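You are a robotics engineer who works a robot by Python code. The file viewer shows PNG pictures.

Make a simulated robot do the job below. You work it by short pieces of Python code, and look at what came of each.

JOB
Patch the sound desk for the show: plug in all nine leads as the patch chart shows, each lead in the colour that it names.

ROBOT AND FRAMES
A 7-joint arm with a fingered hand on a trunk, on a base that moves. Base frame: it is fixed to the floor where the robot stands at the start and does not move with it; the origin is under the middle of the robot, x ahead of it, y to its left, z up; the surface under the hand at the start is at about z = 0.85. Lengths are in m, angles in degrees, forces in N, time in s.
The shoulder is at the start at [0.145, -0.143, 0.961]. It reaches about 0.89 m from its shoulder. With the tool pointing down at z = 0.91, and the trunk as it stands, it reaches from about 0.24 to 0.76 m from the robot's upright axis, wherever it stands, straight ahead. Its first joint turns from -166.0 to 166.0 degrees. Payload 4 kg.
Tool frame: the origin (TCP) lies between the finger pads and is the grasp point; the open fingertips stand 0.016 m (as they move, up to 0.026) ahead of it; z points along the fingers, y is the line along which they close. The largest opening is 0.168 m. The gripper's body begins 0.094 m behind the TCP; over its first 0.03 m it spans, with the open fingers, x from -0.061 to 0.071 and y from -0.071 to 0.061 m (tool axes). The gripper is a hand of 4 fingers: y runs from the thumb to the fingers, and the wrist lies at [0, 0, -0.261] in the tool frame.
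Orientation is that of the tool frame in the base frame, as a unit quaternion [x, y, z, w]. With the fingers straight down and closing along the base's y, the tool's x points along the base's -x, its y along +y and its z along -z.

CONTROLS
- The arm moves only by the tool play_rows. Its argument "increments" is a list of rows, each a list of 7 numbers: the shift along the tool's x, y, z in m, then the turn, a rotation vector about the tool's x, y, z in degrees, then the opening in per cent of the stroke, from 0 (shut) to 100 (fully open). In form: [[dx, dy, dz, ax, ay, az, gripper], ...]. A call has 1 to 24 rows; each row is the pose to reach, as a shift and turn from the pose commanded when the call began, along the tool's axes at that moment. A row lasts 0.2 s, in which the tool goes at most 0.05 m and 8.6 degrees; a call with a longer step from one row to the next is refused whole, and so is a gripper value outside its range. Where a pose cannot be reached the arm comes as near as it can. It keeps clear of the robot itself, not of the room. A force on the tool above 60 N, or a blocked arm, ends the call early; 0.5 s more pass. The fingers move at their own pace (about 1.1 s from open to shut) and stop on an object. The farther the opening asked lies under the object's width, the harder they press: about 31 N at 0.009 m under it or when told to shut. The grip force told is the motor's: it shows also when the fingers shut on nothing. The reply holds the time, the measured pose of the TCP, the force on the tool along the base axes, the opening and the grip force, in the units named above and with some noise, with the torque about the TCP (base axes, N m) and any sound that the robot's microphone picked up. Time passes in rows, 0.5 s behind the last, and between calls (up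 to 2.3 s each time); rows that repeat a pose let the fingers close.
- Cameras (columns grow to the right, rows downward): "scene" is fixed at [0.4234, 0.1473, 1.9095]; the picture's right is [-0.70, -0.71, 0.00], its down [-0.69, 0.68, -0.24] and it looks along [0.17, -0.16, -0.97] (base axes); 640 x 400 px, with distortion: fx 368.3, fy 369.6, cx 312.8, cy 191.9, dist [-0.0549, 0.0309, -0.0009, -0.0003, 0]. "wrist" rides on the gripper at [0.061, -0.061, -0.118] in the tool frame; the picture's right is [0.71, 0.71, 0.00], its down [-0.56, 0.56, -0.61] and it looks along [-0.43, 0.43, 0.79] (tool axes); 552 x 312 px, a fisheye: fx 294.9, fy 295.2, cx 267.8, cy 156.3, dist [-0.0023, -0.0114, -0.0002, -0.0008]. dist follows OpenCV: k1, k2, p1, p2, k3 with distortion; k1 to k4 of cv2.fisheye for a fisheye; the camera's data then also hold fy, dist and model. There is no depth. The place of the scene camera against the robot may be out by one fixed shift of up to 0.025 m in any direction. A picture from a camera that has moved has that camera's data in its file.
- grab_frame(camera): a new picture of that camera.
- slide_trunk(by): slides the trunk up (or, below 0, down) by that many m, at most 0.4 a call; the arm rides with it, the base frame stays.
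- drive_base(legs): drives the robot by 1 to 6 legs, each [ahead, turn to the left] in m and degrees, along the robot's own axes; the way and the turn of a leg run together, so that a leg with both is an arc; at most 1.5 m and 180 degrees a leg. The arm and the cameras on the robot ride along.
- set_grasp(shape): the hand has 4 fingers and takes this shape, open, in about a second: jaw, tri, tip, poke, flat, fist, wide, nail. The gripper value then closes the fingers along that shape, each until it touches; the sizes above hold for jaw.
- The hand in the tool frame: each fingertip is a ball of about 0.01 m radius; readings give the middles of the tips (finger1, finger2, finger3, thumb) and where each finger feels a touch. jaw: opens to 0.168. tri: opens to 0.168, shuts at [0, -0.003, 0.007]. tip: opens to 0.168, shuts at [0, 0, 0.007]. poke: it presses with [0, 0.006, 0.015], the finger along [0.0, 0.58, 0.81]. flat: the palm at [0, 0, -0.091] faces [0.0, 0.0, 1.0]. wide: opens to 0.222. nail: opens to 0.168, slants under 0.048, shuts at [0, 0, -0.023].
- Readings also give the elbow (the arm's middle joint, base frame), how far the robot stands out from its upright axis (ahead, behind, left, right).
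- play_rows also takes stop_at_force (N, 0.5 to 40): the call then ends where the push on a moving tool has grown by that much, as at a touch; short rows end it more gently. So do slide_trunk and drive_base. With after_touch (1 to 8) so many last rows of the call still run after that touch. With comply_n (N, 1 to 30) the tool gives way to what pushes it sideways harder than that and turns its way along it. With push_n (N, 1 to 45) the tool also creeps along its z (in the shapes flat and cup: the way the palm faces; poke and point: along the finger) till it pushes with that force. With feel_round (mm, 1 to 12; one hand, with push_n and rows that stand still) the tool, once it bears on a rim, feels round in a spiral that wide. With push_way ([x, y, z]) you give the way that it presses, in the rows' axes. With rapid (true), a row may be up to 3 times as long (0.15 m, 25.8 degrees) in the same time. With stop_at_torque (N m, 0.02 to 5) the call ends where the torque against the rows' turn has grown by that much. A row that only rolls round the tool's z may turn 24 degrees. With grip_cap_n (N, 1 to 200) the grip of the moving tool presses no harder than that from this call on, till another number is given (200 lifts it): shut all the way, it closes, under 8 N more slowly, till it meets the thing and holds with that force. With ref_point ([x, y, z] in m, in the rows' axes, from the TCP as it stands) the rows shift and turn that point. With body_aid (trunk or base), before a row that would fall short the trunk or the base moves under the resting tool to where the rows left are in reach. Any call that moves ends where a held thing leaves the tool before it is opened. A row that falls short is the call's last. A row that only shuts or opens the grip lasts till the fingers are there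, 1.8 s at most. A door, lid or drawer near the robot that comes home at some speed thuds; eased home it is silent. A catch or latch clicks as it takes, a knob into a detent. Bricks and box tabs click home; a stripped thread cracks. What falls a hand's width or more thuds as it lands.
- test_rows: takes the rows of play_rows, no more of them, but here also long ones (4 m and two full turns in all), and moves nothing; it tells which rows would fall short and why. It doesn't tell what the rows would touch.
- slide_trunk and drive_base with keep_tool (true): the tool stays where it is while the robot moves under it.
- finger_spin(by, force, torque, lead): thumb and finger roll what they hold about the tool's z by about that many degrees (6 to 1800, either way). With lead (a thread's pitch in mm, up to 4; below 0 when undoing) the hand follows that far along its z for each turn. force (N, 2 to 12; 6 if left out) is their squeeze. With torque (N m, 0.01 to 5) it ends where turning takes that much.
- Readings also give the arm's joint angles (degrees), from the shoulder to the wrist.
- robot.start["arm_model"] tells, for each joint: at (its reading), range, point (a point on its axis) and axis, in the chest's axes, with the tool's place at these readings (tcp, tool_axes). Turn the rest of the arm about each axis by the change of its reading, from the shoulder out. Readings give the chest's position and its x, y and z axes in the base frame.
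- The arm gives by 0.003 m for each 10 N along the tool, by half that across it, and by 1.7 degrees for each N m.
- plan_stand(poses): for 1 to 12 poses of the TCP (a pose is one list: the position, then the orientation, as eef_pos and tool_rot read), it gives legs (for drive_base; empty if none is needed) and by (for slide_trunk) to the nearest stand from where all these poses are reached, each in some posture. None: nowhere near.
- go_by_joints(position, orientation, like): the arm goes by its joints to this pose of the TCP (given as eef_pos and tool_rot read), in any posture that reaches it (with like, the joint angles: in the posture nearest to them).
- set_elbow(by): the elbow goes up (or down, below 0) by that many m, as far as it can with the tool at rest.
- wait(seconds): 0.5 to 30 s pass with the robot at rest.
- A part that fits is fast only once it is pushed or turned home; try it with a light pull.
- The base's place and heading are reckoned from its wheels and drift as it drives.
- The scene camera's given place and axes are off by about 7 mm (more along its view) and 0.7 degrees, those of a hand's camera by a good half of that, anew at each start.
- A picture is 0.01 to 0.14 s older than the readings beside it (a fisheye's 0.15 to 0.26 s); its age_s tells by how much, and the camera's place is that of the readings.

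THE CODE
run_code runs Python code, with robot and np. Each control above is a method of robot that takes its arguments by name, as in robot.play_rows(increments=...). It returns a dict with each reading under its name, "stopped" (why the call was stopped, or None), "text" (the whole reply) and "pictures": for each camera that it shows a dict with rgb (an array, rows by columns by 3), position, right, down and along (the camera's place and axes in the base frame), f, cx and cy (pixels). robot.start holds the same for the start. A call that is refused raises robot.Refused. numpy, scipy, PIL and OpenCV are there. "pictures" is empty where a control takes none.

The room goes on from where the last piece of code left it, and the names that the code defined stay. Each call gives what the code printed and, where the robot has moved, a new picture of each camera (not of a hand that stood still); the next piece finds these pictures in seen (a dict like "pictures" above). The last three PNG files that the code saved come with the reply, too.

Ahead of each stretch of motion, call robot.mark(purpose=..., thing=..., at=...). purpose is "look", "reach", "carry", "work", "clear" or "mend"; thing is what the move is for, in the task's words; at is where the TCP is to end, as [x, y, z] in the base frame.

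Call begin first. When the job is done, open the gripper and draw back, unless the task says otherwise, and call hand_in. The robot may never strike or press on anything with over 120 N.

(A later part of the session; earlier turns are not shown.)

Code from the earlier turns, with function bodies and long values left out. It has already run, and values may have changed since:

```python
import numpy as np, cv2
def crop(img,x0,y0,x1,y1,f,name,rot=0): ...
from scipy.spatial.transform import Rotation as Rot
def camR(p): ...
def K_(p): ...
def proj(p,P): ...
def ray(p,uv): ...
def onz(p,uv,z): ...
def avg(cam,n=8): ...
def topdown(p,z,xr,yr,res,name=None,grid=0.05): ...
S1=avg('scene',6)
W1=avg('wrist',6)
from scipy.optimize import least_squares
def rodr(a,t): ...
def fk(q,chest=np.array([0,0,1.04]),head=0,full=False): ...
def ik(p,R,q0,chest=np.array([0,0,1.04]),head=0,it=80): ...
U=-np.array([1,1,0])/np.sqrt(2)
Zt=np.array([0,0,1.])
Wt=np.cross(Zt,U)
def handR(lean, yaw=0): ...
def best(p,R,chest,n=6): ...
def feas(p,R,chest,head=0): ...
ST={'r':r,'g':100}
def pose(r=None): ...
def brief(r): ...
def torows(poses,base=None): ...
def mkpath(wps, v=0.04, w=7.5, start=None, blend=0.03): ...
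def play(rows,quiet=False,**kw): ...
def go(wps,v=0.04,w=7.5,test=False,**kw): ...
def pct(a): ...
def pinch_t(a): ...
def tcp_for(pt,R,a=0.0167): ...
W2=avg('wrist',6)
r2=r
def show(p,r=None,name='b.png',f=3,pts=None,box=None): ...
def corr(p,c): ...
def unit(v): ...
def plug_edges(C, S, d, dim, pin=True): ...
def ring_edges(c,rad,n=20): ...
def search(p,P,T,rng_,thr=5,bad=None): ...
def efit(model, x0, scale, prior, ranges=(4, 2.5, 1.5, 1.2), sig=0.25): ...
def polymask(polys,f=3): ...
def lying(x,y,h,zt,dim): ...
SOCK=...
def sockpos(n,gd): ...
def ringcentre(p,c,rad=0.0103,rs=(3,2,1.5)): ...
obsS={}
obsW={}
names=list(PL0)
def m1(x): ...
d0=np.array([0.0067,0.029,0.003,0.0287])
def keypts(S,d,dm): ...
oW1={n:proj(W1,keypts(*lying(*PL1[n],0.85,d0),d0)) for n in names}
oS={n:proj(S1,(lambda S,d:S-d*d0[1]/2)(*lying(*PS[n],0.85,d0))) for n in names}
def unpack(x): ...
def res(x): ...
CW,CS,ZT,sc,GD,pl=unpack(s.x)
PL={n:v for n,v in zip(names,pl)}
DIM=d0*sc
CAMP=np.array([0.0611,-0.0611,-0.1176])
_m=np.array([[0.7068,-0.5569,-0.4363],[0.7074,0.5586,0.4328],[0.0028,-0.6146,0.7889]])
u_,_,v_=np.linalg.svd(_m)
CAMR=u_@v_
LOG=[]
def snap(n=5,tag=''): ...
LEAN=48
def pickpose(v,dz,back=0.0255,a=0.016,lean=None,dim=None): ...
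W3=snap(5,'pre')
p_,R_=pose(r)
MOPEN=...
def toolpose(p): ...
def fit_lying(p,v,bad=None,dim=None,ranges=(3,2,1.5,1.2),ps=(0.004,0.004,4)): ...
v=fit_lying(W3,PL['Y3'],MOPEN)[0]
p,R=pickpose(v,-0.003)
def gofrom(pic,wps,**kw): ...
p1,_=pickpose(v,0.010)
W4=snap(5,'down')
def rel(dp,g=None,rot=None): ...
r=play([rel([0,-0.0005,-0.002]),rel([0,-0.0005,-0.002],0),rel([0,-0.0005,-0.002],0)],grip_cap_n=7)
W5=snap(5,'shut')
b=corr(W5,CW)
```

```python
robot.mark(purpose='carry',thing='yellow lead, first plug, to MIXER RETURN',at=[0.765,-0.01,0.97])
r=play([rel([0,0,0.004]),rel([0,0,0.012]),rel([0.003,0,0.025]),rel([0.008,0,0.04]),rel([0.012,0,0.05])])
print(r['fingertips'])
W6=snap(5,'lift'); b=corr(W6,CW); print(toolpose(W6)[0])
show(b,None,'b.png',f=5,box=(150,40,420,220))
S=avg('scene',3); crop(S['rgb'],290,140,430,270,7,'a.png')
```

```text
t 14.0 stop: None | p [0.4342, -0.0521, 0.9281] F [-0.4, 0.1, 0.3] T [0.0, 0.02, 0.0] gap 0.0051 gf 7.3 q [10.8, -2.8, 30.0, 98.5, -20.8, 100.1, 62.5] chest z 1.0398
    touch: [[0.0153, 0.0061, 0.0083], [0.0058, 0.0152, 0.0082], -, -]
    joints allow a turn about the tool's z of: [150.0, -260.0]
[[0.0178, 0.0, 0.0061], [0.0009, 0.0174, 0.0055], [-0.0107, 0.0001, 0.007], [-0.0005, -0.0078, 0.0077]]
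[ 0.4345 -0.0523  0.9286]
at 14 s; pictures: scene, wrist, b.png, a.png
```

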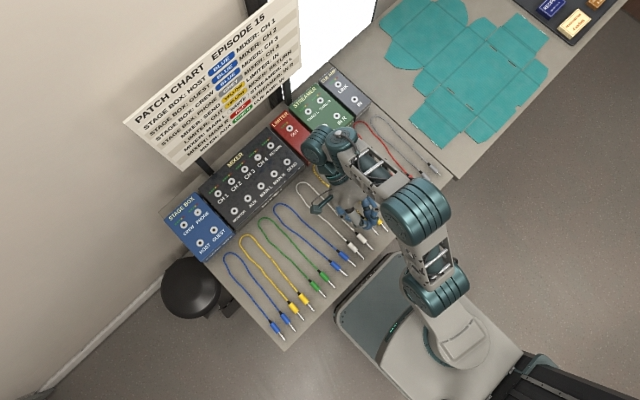

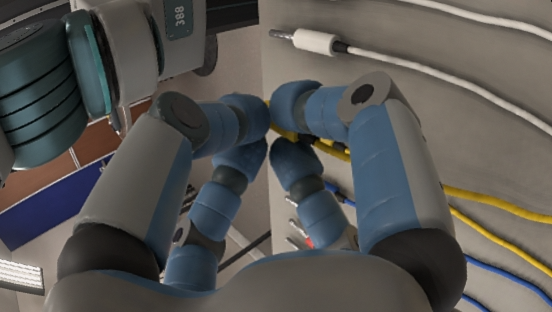

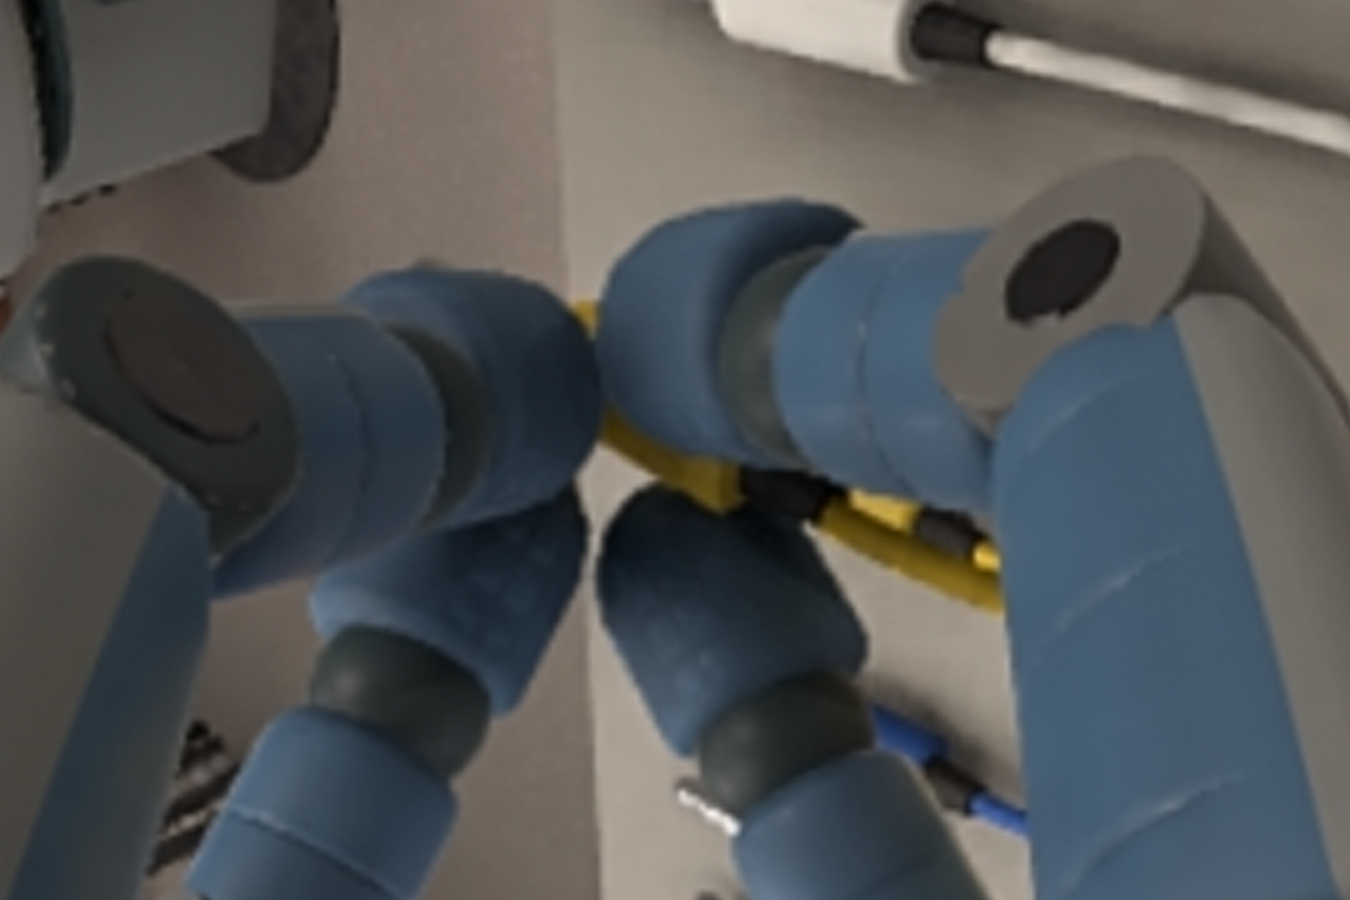

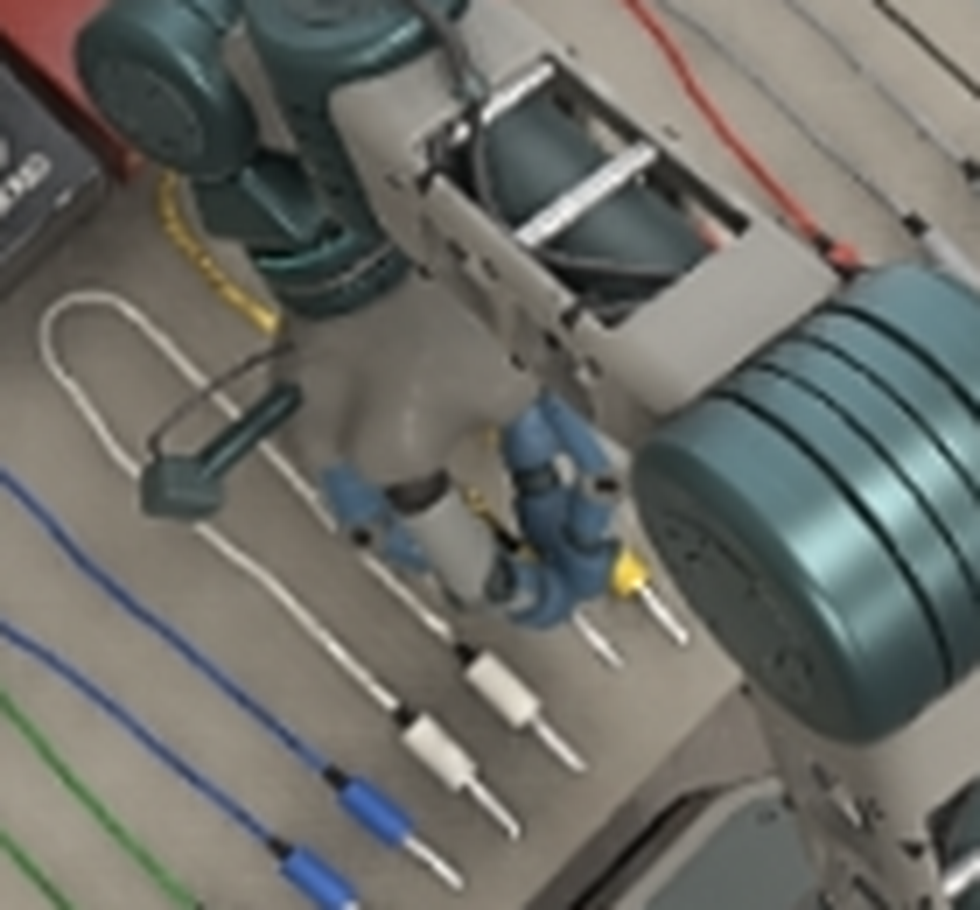

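```python
v4=fit_lying(W4,v,MOPEN); print(v4)
p5,R5=toolpose(W5); S_,d_=lying(*v4[0],ZT,DIM)
Sh=R5.T@(S_-p5); dh=R5.T@d_
B=np.stack([U,Wt,Zt],1); print('uwz',B.T@Sh,B.T@dh)
def inhand_pts(pic,Sh,dh,dim):
    b=corr(pic,CW); p,R=toolpose(pic); return b,plug_edges(b['position'],p+R@Sh,R@dh,dim)
b,(P,T,K)=inhand_pts(W6,Sh,dh,DIM)
show(b,None,'b.png',f=10,box=(210,70,350,170),pts=proj(b,P))
b,(P,T,K)=inhand_pts(W5,Sh,dh,DIM)
show(b,None,'a.png',f=10,box=(210,70,350,170),pts=proj(b,P))
```

```text
(array([ 0.4008, -0.0495, -3.2684]), array([0.0001, 0.0001, 0.198 ]), (30, 0.19))
uwz [-0.0018  0.0005  0.0285] [ 0.6695 -0.0007  0.7428]
at 14 s; pictures: b.png, a.png
```

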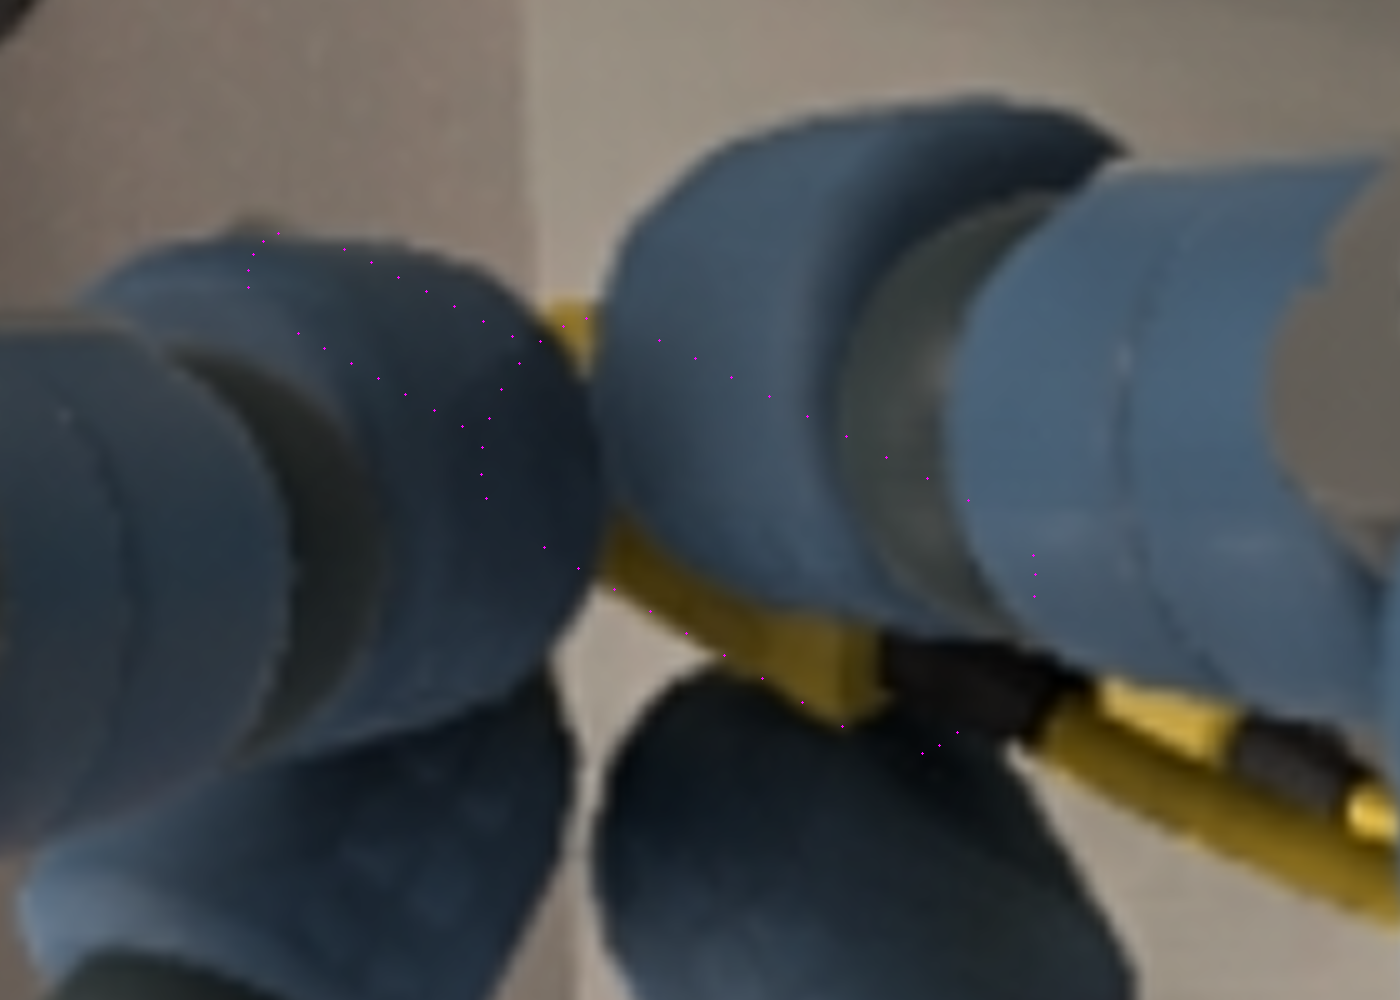

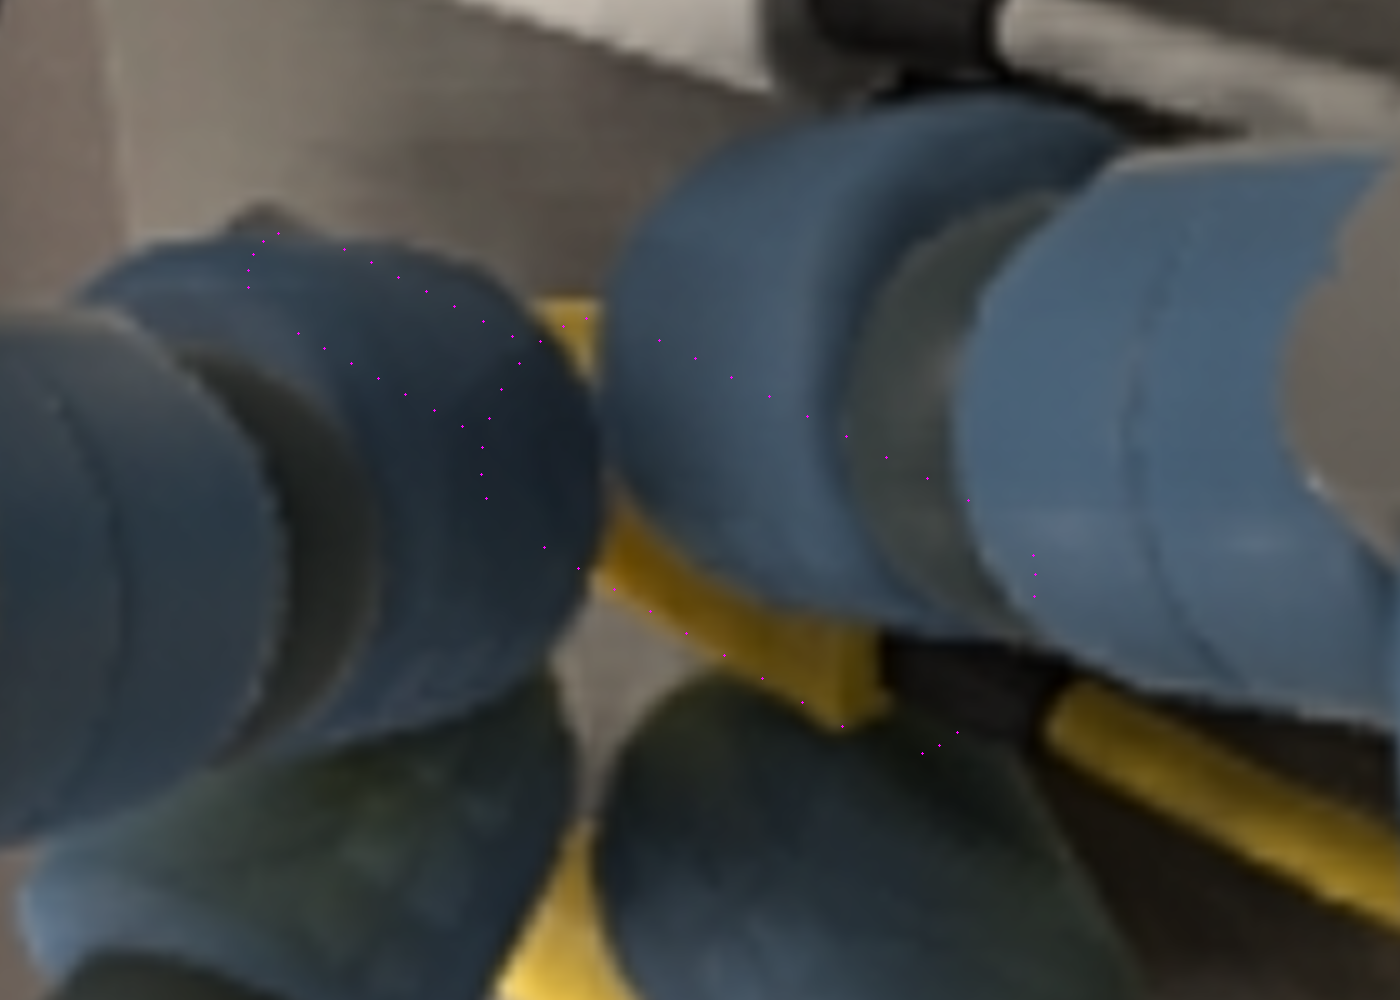

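```python
def c10(x,y,box=(210,70),f=10): return np.array([box[0]+(x+0.5)/f-0.5,box[1]+(y+0.5)/f-0.5])
b4=corr(W4,CW); S_,d_=lying(*v4[0],ZT,DIM)
ls=np.linspace(0.03,0.05,201); e=np.linalg.norm(proj(b4,S_-d_*ls[:,None])-c10(963,427,(0,0),3),axis=1); LR=ls[e.argmin()]; print('cord start',LR,e.min())
b=corr(W6,CW); p6,R6=toolpose(W6)
def linedist(C,v,A,d): n=np.cross(v,d); return abs((A-C)@n)/np.linalg.norm(n)
def hp(x): return B@(B.T@Sh+x[:3]),unit(Rot.from_rotvec(Wt*x[3]+np.cross(dh,Wt)*x[4]).apply(dh))
def res(x):
    s,d=hp(x); S=p6+R6@s; d=R6@d; C=b['position']; out=[]
    for q in[(610,588),(690,640),(720,660),(800,705)]: out.append((linedist(C,ray(b,c10(*q)),S,d)-DIM[0])/0.0002)
    c=S+d*(DIM[3]-DIM[2])
    for q in[(240,228),(265,218),(290,226)]: v_=ray(b,c10(*q)); out.append((np.linalg.norm(np.cross(c-C,v_))-DIM[2])/0.0003)
    out+=list((proj(b,S-d*LR)-c10(1062,715))/0.5)
    pin=S-d*0.027; out.append((R6.T@(pin-p6))@Wt/0.0005)
    dx=x[:3]; a=B.T@dh; out+=[dx@a/0.004,dx@np.array([a[2],0,-a[0]])/0.001,x[3]/0.03,x[4]/0.015]
    return np.array(out)
s=least_squares(res,np.zeros(5),x_scale=[1e-3]*3+[.01]*2); print(s.x,s.fun.round(1))
Sh1,dh1=hp(s.x); print(B.T@Sh1,B.T@dh1,'tip',B.T@(Sh1+dh1*DIM[3]))
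def align(a,b_):
    ax=np.cross(a,b_); return Rot.from_rotvec(unit(ax)*np.arctan2(np.linalg.norm(ax),a@b_)).as_matrix() if np.linalg.norm(ax)>1e-9 else np.eye(3)
def inspose(sk,Sh,dh,h,yaw=0,dim=None):
    dim=DIM if dim is None else dim
    R=handR(-42,yaw); R=align(R@dh,np.array([0,0,-1.]))@R
    return np.array(sk)+[0,0,h]-R@(Sh+dh*dim[3]),R
sk=sockpos('RETURN',GD); print(sk)
pi,Ri=inspose(sk,Sh1,dh1,0.035); print(pi)
p0,R0_=pose()
mid=(np.array([0.56,-0.035,1.0]),handR(3,-1.5),0)
go([mid,(pi+[-0.02,0,0.0],Ri,0)],test=True)
```

```text
cord start 0.039599999999999996 0.04004524662655213
[ 0.0018 -0.0003  0.002   0.0025  0.0067] [-0.9 -0.   0.4 -0.4  0.1  0.1 -0.6  0.4 -0.7  0.1  0.7 -0.1  0.1  0.4]
[-0.      0.0002  0.0306] [0.6713 0.006  0.7412] tip [0.0194 0.0004 0.052 ]
[ 0.7726 -0.0106  0.9049]
[ 0.7521 -0.0106  0.9915]
14 every row is in reach
fingertips at the last pose, as now bent (base frame): [[0.745, 0.004, 0.994], [0.745, -0.021, 0.994], [0.731, -0.016, 0.98], [0.732, -0.003, 0.981]]
at 14 s; pictures: scene, wrist
```

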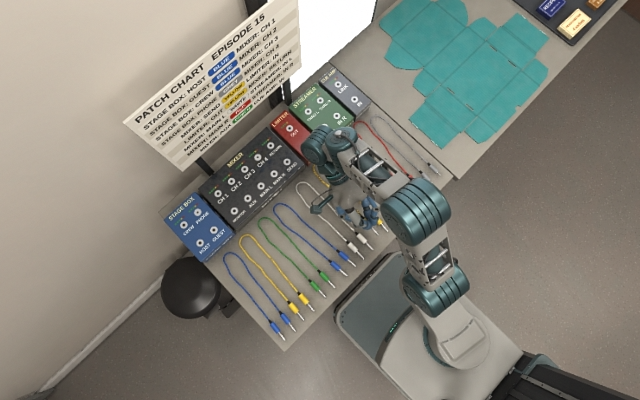

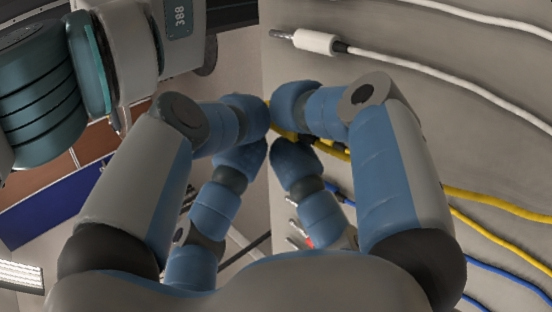

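```python
mid=(np.array([0.56,-0.035,0.975]),handR(8,-1.5),0)
r=go([mid,(pi+[-0.012,0,0.0],Ri,0)],v=0.035,w=6.5)
print(r['fingertips'])
W7=snap(5,'over'); b=corr(W7,CW); print(toolpose(W7)[0])
b,(P,T,K)=inhand_pts(W7,Sh1,dh1,DIM)
show(b,None,'b.png',pts=np.concatenate([proj(b,P)]+[proj(b,ring_edges(sockpos(n,GD),0.01)[0]) for n in SOCK]))
S=avg('scene',3); crop(S['rgb'],220,80,440,280,6,'a.png')
```

```text
t 17.5 stop: None | p [0.7392, -0.009, 0.9894] F [0.1, 1.2, -0.6] T [-0.03, 0.01, 0.01] gap 0.0048 gf 6.7 q [29.8, -43.3, 14.4, 103.4, 9.5, 21.0, 51.3] chest z 1.0401
    touch: [[0.015, 0.0055, 0.0079], [0.0059, 0.0149, 0.0079], -, -]
    joints allow a turn about the tool's z of: [120.0, -220.0]
[[0.0178, 0.0, 0.0061], [0.0007, 0.0176, 0.0058], [-0.0107, 0.0001, 0.007], [-0.0005, -0.0078, 0.0077]]
[ 0.7381 -0.0089  0.9898]
at 18 s; pictures: scene, wrist, b.png, a.png
```

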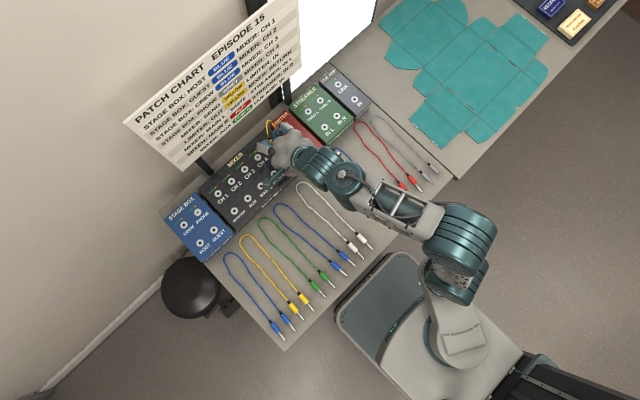

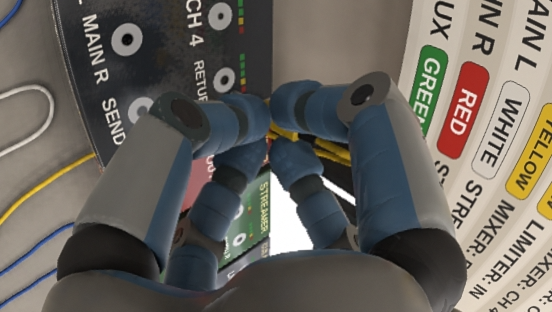

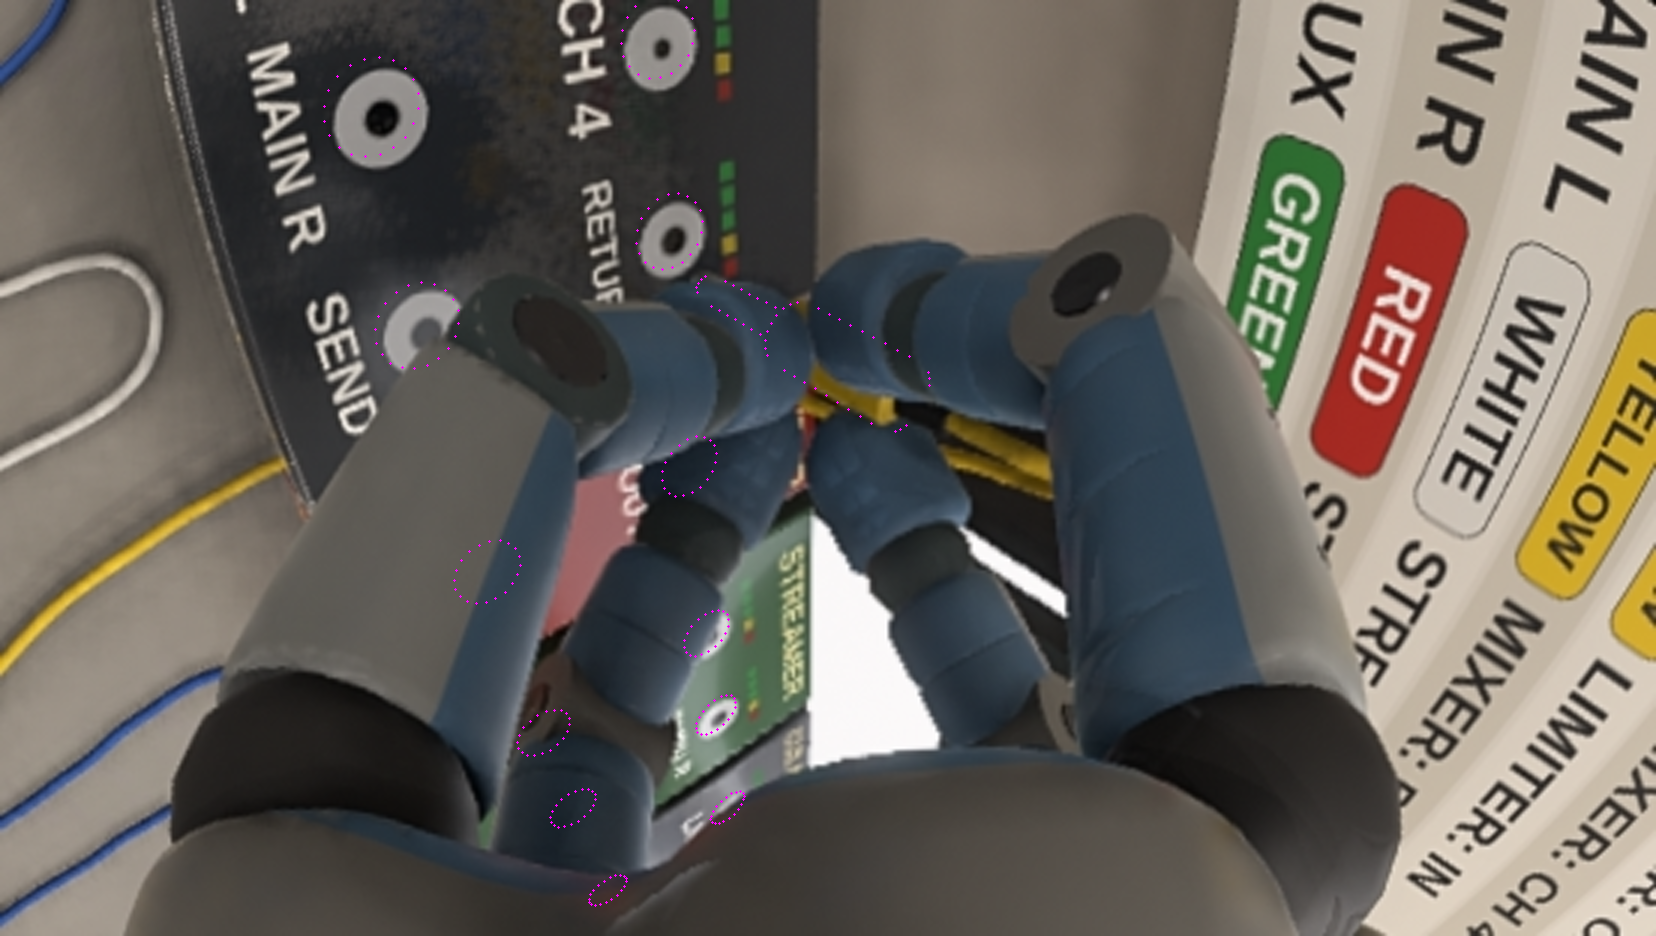

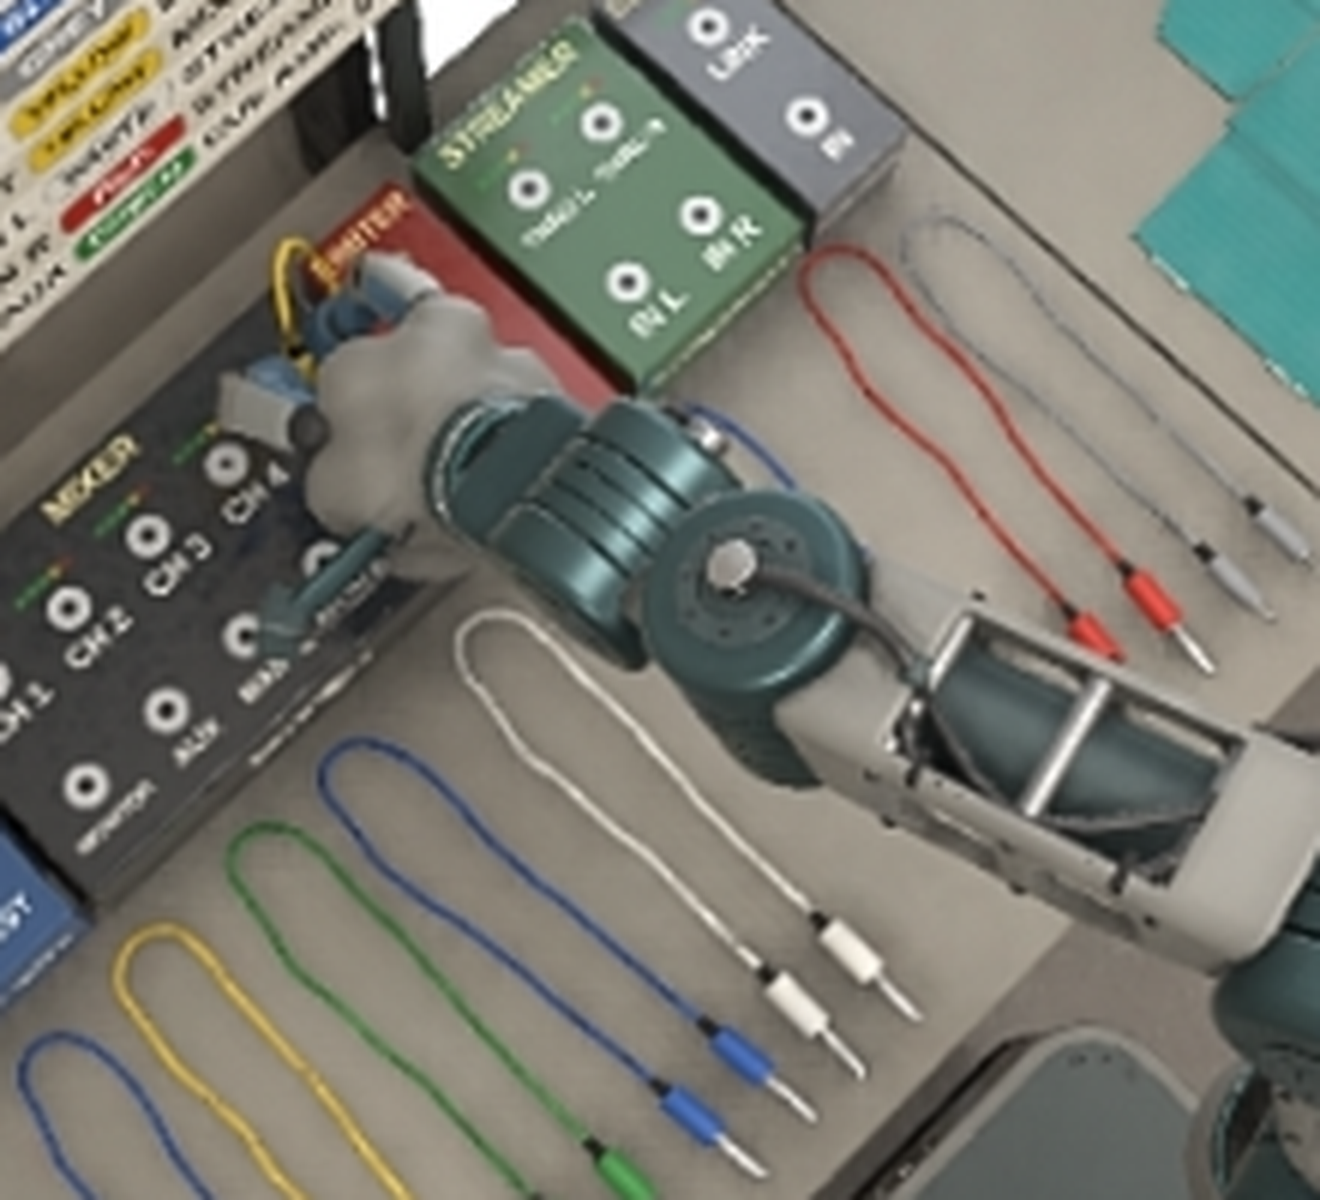

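```python
b=corr(W7,CW); o7={}
for n in('MAINR','CH4','RETURN','THRUR'):
    c,rad,q=ringcentre(b,sockpos(n,GD)+[0,-0.001,0],0.01,rs=(5,3,1.5,1)); o7[n]=proj(b,c); print(n,c,sockpos(n,GD),round(rad,5),q)
# pseudo key points of plugs in the near views
oN=[]
for pic,ns in((W2,['W2']),(W3,['W2','Y3','Y4']),(W4,['W2','Y3','B5'])):
    for n in ns:
        v_=fit_lying(pic,PL[n]+[0.001,0,0],MOPEN)[0]; oN.append((pic,n,proj(corr(pic,CW),keypts(*lying(*v_,ZT,DIM),DIM)))); print(n,v_)
views=[W1,W2,W3,W4,W7]
tipsobs=proj(corr(W2,CW),toolpose(W2)[0]+(toolpose(W2)[1]@np.array([[.027,0,.007],[0,.027,.007],[-.027,0,.007],[0,-.027,.007]]).T).T)
def vc(pic,cw,e):
    q=corr(pic,cw); q['position']=q['position']+e[[id(v) for v in views].index(id(pic))]; return q
NP=len(names)
def res(x):
    cw,cs,zt,sc,gd,pl=unpack(x[:19+3*NP]); e=x[19+3*NP:].reshape(-1,3); dm=d0*sc; a,s=vc(W1,cw,e),corr(S1,cs)
    out=[cw[:3]/0.004,cw[3:]/0.007,cs[:3]/0.015,cs[3:]/0.012,[(zt-0.85)/0.002,(gd[4]-0.068)/0.001],e.ravel()/0.0006]
    for n in obsS: out.append((proj(s,sockpos(n,gd))-obsS[n])/0.1)
    for n in obsW: out.append((proj(a,sockpos(n,gd))-obsW[n])/0.15)
    for n in o7: out.append((proj(vc(W7,cw,e),sockpos(n,gd))-o7[n])/0.15)
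    for n,v in zip(names,pl):
        S,d=lying(*v,zt,dm); out.append(((proj(a,keypts(S,d,dm))-oW1[n])/0.3).ravel()); out.append((proj(s,S-d*dm[1]/2)-oS[n])/0.3)
        for pic,m,uv in oN:
            if m==n: out.append(((proj(vc(pic,cw,e),keypts(S,d,dm))-uv)/0.5).ravel())
    return np.concatenate(out)
x0=np.r_[CW,CS,ZT,sc,GD[:5],np.concatenate([PL[n] for n in names]),np.zeros(15)]
s=least_squares(res,x0,loss='cauchy',f_scale=2,x_scale='jac'); sd=np.sqrt(np.diag(np.linalg.inv(s.jac.T@s.jac)))
print(s.x[:19],'\n',sd[:19],'\n',s.x[-15:].reshape(-1,3)*1000,np.median(np.abs(s.fun)),np.sort(np.abs(s.fun))[-6:])
BAx=s.x.copy()
cw=s.x[:6]; print('tips px change',proj(corr(W2,cw),toolpose(W2)[0]+(toolpose(W2)[1]@np.array([[.027,0,.007],[0,.027,.007],[-.027,0,.007],[0,-.027,.007]]).T).T)-tipsobs)
```

```text
MAINR [0.7055 0.0359 0.9049] [0.704  0.0388 0.9049] 0.00999 (20, 0.03)
CH4 [0.7729 0.0363 0.9049] [0.7722 0.0394 0.9049] 0.00994 (18, 0.06)
RETURN [ 0.7733 -0.0132  0.9049] [ 0.7726 -0.0106  0.9049] 0.0099 (20, 0.07)
THRUR [ 0.7754 -0.2138  0.9049] [ 0.7744 -0.2105  0.9049] 0.01002 (20, 0.07)
W2 [ 0.3934 -0.0167  0.2592]
W2 [ 0.3944 -0.0174  0.406 ]
Y3 [ 0.4018 -0.0501 -3.2165]
Y4 [ 0.4001 -0.0854 -3.7851]
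W2 [ 0.3932 -0.0165  0.1977]
Y3 [ 0.4008 -0.0495 -3.2643]
B5 [ 0.4057 -0.134   3.1545]
[ 0.0019  0.0027  0.0002 -0.0047  0.0043  0.0072 -0.0104  0.005   0.0103 -0.0113  0.0017  0.001   0.8496  1.009   0.706   0.0859  0.9037  0.0008  0.0681] 
 [0.0009 0.0007 0.0006 0.0015 0.0022 0.0017 0.0035 0.0033 0.0008 0.0031 0.0031 0.0019 0.0007 0.0038 0.0007 0.0006 0.0007 0.002  0.0001] 
 [[ 0.2129 -0.0708 -0.0839]
 [ 0.0269  0.0022 -0.0225]
 [-0.4217  0.5111  0.0682]
 [ 0.2561 -0.4255 -0.2692]
 [-0.1114  0.0003  0.3839]] 0.21253695027867447 [0.8173 0.8518 0.9409 0.9729 1.0328 1.0664]
tips px change [[ 0.0812 -1.017 ]
 [ 0.6526 -0.7386]
 [ 0.5727 -0.2418]
 [ 0.0359 -0.3938]]
at 18 s; pictures: none, as the robot has not moved
```

```python
CW,CS,ZT,sc,GD,pl=unpack(BAx[:19+3*NP]); PL={n:v for n,v in zip(names,pl)}; DIM=d0*sc
v4=fit_lying(W4,PL['Y3'],MOPEN); S_,d_=lying(*v4[0],ZT,DIM); Sh=R5.T@(S_-p5); dh=R5.T@d_
b=corr(W6,CW)
def res(x):
    s,d=hp(x); S=p6+R6@s; d=R6@d; C=b['position']; out=[]
    for q in[(610,588),(690,640),(720,660),(800,705)]: out.append((linedist(C,ray(b,c10(*q)),S,d)-DIM[0])/0.0002)
    c=S+d*(DIM[3]-DIM[2])
    for q in[(240,228),(265,218),(290,226)]: v_=ray(b,c10(*q)); out.append((np.linalg.norm(np.cross(c-C,v_))-DIM[2])/0.0003)
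    out+=list((proj(b,S-d*LR)-c10(1062,715))/0.5)
    pin=S-d*0.027; out.append((R6.T@(pin-p6))@Wt/0.0005)
    dx=x[:3]; a=B.T@dh; out+=[dx@a/0.004,dx@np.array([a[2],0,-a[0]])/0.001,x[3]/0.03,x[4]/0.015]
    return np.array(out)
s=least_squares(res,np.zeros(5),x_scale=[1e-3]*3+[.01]*2); Sh1,dh1=hp(s.x); print(B.T@Sh1,B.T@dh1,'tip',B.T@(Sh1+dh1*DIM[3]))
sk=sockpos('RETURN',GD)-BAx[-3:]
pi,Ri=inspose(sk,Sh1,dh1,0.006)
r=gofrom(W7,[(pi,Ri,0)],v=0.012)
W8=snap(5,'near'); p8,R8=toolpose(W8); print('tip-socket',p8+R8@(Sh1+dh1*DIM[3])-sk,'axis',R8@dh1)
b,(P,T,K)=inhand_pts(W8,Sh1,dh1,DIM)
show(b,None,'b.png',f=7,box=(130,0,330,150),pts=np.concatenate([proj(b,P)]+[proj(b,ring_edges(sockpos(n,GD),0.01)[0]) for n in SOCK]))
```

```text
[0.0001 0.0001 0.0303] [0.6681 0.0107 0.744 ] tip [0.0195 0.0004 0.0518]
t 18.8 stop: None | p [0.7554, -0.013, 0.9619] F [0.3, 0.0, -0.7] T [-0.01, 0.03, -0.03] gap 0.0048 gf 7.1 q [29.4, -41.8, 19.7, 102.4, 9.2, 16.5, 51.5] chest z 1.0401
    touch: [[0.0151, 0.0059, 0.0084], [0.0065, 0.0149, 0.0082], -, -]
    joints allow a turn about the tool's z of: [120.0, -220.0]
tip-socket [ 0.0004 -0.0006  0.007 ] axis [ 0.0045  0.     -1.    ]
at 19 s; pictures: scene, wrist, b.png
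```

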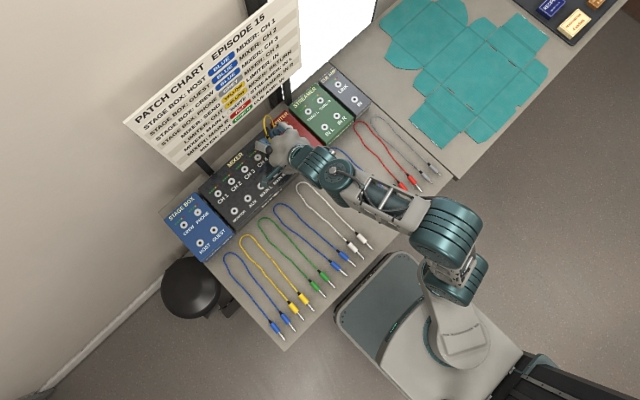

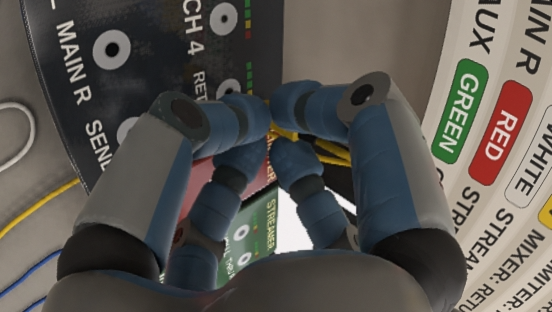

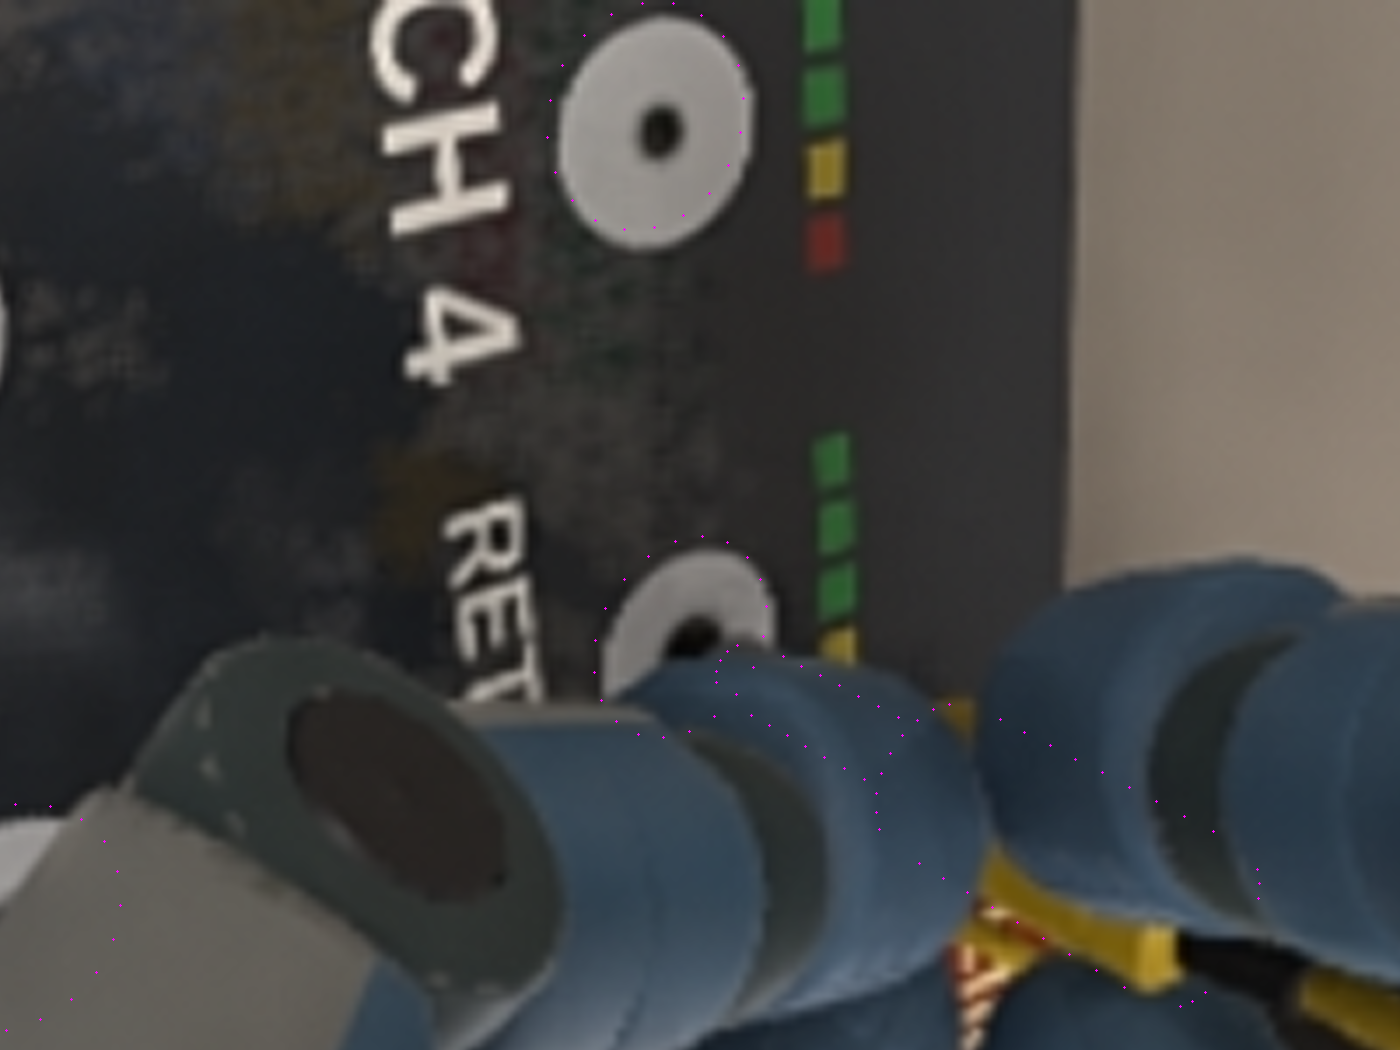

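```python
for i in range(4):
    q=robot.grab_frame(camera='wrist')['pictures']['wrist']; b=corr(q,CW)
    print(q['position'],q['age_s'],ringcentre(b,sockpos('CH4',GD)+[0,-0.001,0],0.01,rs=(4,2,1))[0],ringcentre(b,sockpos('MAINR',GD)+[0,-0.001,0],0.01,rs=(4,2,1))[0])
print(W8['position'])
def snap(n=4,tag=''):
    for i in range(2): robot.grab_frame(camera='wrist')
    p=avg('wrist',n); p['r']=ST['r']; p['tag']=tag; LOG.append(p); return p
MSHUT=polymask([[(170,936),(175,760),(225,660),(440,335),(480,275),(550,275),(600,305),(655,300),(690,278),(770,283),(810,310),(830,270),(900,238),(960,250),(1040,258),(1100,220),(1160,215),(1260,360),(1400,790),(1400,936)]])
def fit_grid(pic,ns,bad=None,ranges=(4,2.5,1.5,1),t0=(0,0,0)):
    b=corr(pic,CW)
    return efit(lambda x:[(b,*ring_edges(sockpos(n,GD)+x,0.01,28)[:2],bad) for n in ns],t0,[1e-3]*3,lambda x:x/[0.003,0.003,0.001],ranges=ranges)
W8=snap(4,'near'); t,sd,q=fit_grid(W8,['CH4','MAINR','RETURN','SEND'],MSHUT); print(t,sd,q)
p8,R8=toolpose(W8); print('tip-socket',p8+R8@(Sh1+dh1*DIM[3])-sockpos('RETURN',GD)-t,'axis',R8@dh1)
print(fit_grid(W7,['CH4','MAINR','RETURN','SEND'],MSHUT))
```

```text
[0.6756 0.0731 1.048 ] 0.197 [0.775  0.0343 0.9037] [0.7067 0.0342 0.9037]
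[0.6756 0.0731 1.048 ] 0.197 [0.775  0.0343 0.9037] [0.7067 0.0342 0.9037]
[0.6756 0.0731 1.048 ] 0.197 [0.775  0.0343 0.9037] [0.7067 0.0342 0.9037]
[0.6756 0.0731 1.048 ] 0.197 [0.775  0.0343 0.9037] [0.7067 0.0342 0.9037]
[0.6756 0.0731 1.048 ]
[ 0.0005 -0.0015  0.0005] [0.     0.     0.0001] (79, 0.13)
tip-socket [0.     0.0009 0.0061] axis [ 0.0045  0.     -1.    ]
(array([ 0.0001,  0.    , -0.0004]), array([0.0001, 0.    , 0.0001]), (96, 0.08))
at 19 s; pictures: none, as the robot has not moved
```

```python
robot.mark(purpose='work',thing='yellow lead, first plug, into MIXER RETURN',at=[0.7554,-0.014,0.927])
r=play([rel([0,-0.0009,-z]) for z in(0.003,0.006,0.009,0.012,0.016,0.020)],stop_at_force=4)
print(r['fingertips'])
W9=snap(4,'in'); t9,sd,q=fit_grid(W9,['CH4','MAINR','SEND'],MSHUT,t0=t); print(t9,q)
p9,R9=toolpose(W9); print('tip-socket',p9+R9@(Sh1+dh1*DIM[3])-sockpos('RETURN',GD)-t9,'axis',R9@dh1)
b,(P,T,K)=inhand_pts(W9,Sh1,dh1,DIM)
show(b,None,'b.png',f=7,box=(150,20,350,170),pts=np.concatenate([proj(b,P)]+[proj(b,ring_edges(sockpos(n,GD)+t9,0.01)[0]) for n in SOCK]))
```

```text
t 20.8 stop: stopped in row 6: the force on the tool changed by as much as was asked; the commanded pose now lies on the row's line, as far along as the tool got | p [0.7569, -0.0146, 0.9444] F [0.5, -0.3, 1.3] T [0.03, -0.02, -0.01] gap 0.0048 gf 7.0 q [29.5, -41.8, 21.4, 103.8, 9.0, 13.4, 51.9] chest z 1.04
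    touch: [[0.0149, 0.0059, 0.008], [0.0055, 0.015, 0.0076], -, -]
    joints allow a turn about the tool's z of: [120.0, -220.0]
    stopped in row 6: the force on the tool changed by as much as was asked; the commanded pose now lies on the row's line, as far along as the tool got
[[0.0178, 0.0, 0.0061], [0.0007, 0.0176, 0.0058], [-0.0107, 0.0001, 0.007], [-0.0005, -0.0078, 0.0077]]
[ 0.0008 -0.0015  0.0004] (54, 0.13)
tip-socket [ 0.0008 -0.0004 -0.0113] axis [ 0.0055  0.0007 -1.    ]
at 21 s; pictures: scene, wrist, b.png
```

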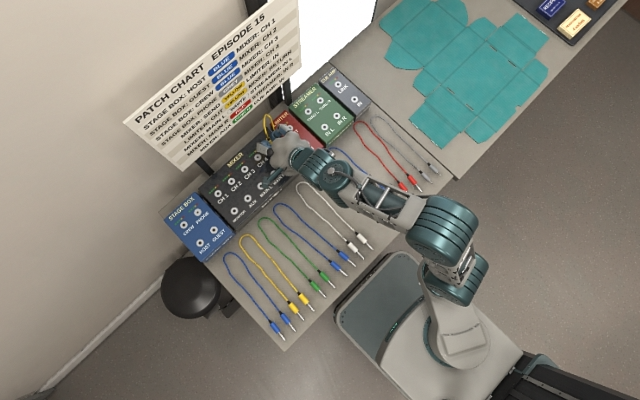

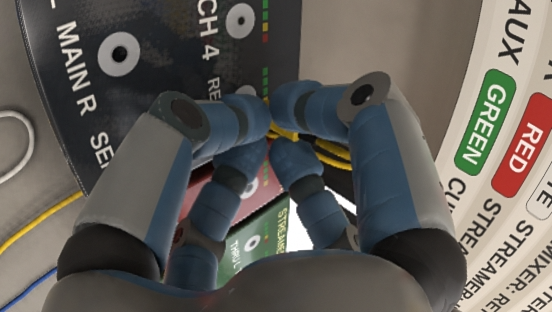

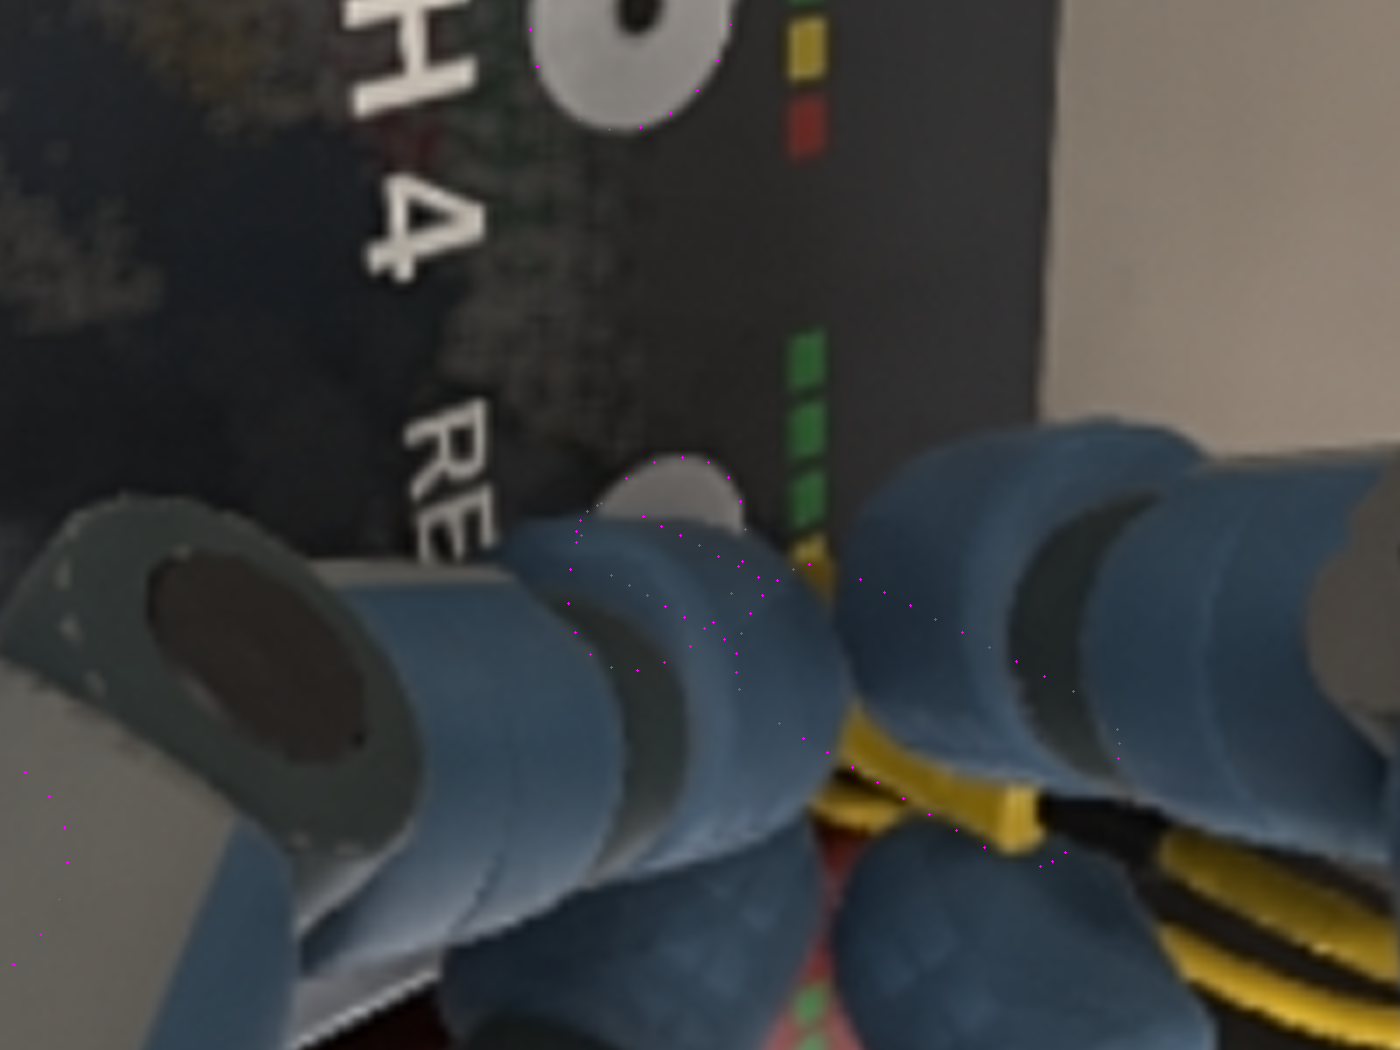

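```python
r=play([rel([-0.0005,0,-z]) for z in(0.003,0.006,0.009,0.012,0.015,0.018,0.021)],stop_at_force=16,grip_cap_n=14)
print(r['fingertips'])
W10=snap(4,'in'); t9,sd,q=fit_grid(W10,['CH4','MAINR'],MSHUT,t0=t); print(t9,q)
p9,R9=toolpose(W10); print('tip-socket',p9+R9@(Sh1+dh1*DIM[3])-sockpos('RETURN',GD)-t9,'axis',R9@dh1)
b,(P,T,K)=inhand_pts(W10,Sh1,dh1,DIM)
show(b,None,'b.png',f=7,box=(170,20,370,170),pts=np.concatenate([proj(b,P)]+[proj(b,ring_edges(sockpos(n,GD)+t9,0.01)[0]) for n in SOCK]))
```

```text
t 22.7 stop: None | p [0.7539, -0.0138, 0.9264] F [-3.6, -1.1, 9.0] T [0.02, -0.16, 0.0] gap 0.0051 gf 13.8 q [29.7, -42.2, 22.9, 105.6, 9.1, 9.5, 52.6] chest z 1.0411
    touch: [[0.0156, 0.0054, 0.0143], [0.0052, 0.0146, 0.0137], -, -]
    joints allow a turn about the tool's z of: [120.0, -220.0]
[[0.0165, 0.0003, 0.006], [-0.0002, 0.0155, 0.0056], [-0.0106, 0.0007, 0.0069], [-0.0004, -0.0065, 0.0057]]
[ 0.0019 -0.0016 -0.0006] (56, 0.14)
tip-socket [-0.0003 -0.0003 -0.0275] axis [ 0.0142  0.0017 -0.9999]
at 23 s; pictures: scene, wrist, b.png
```

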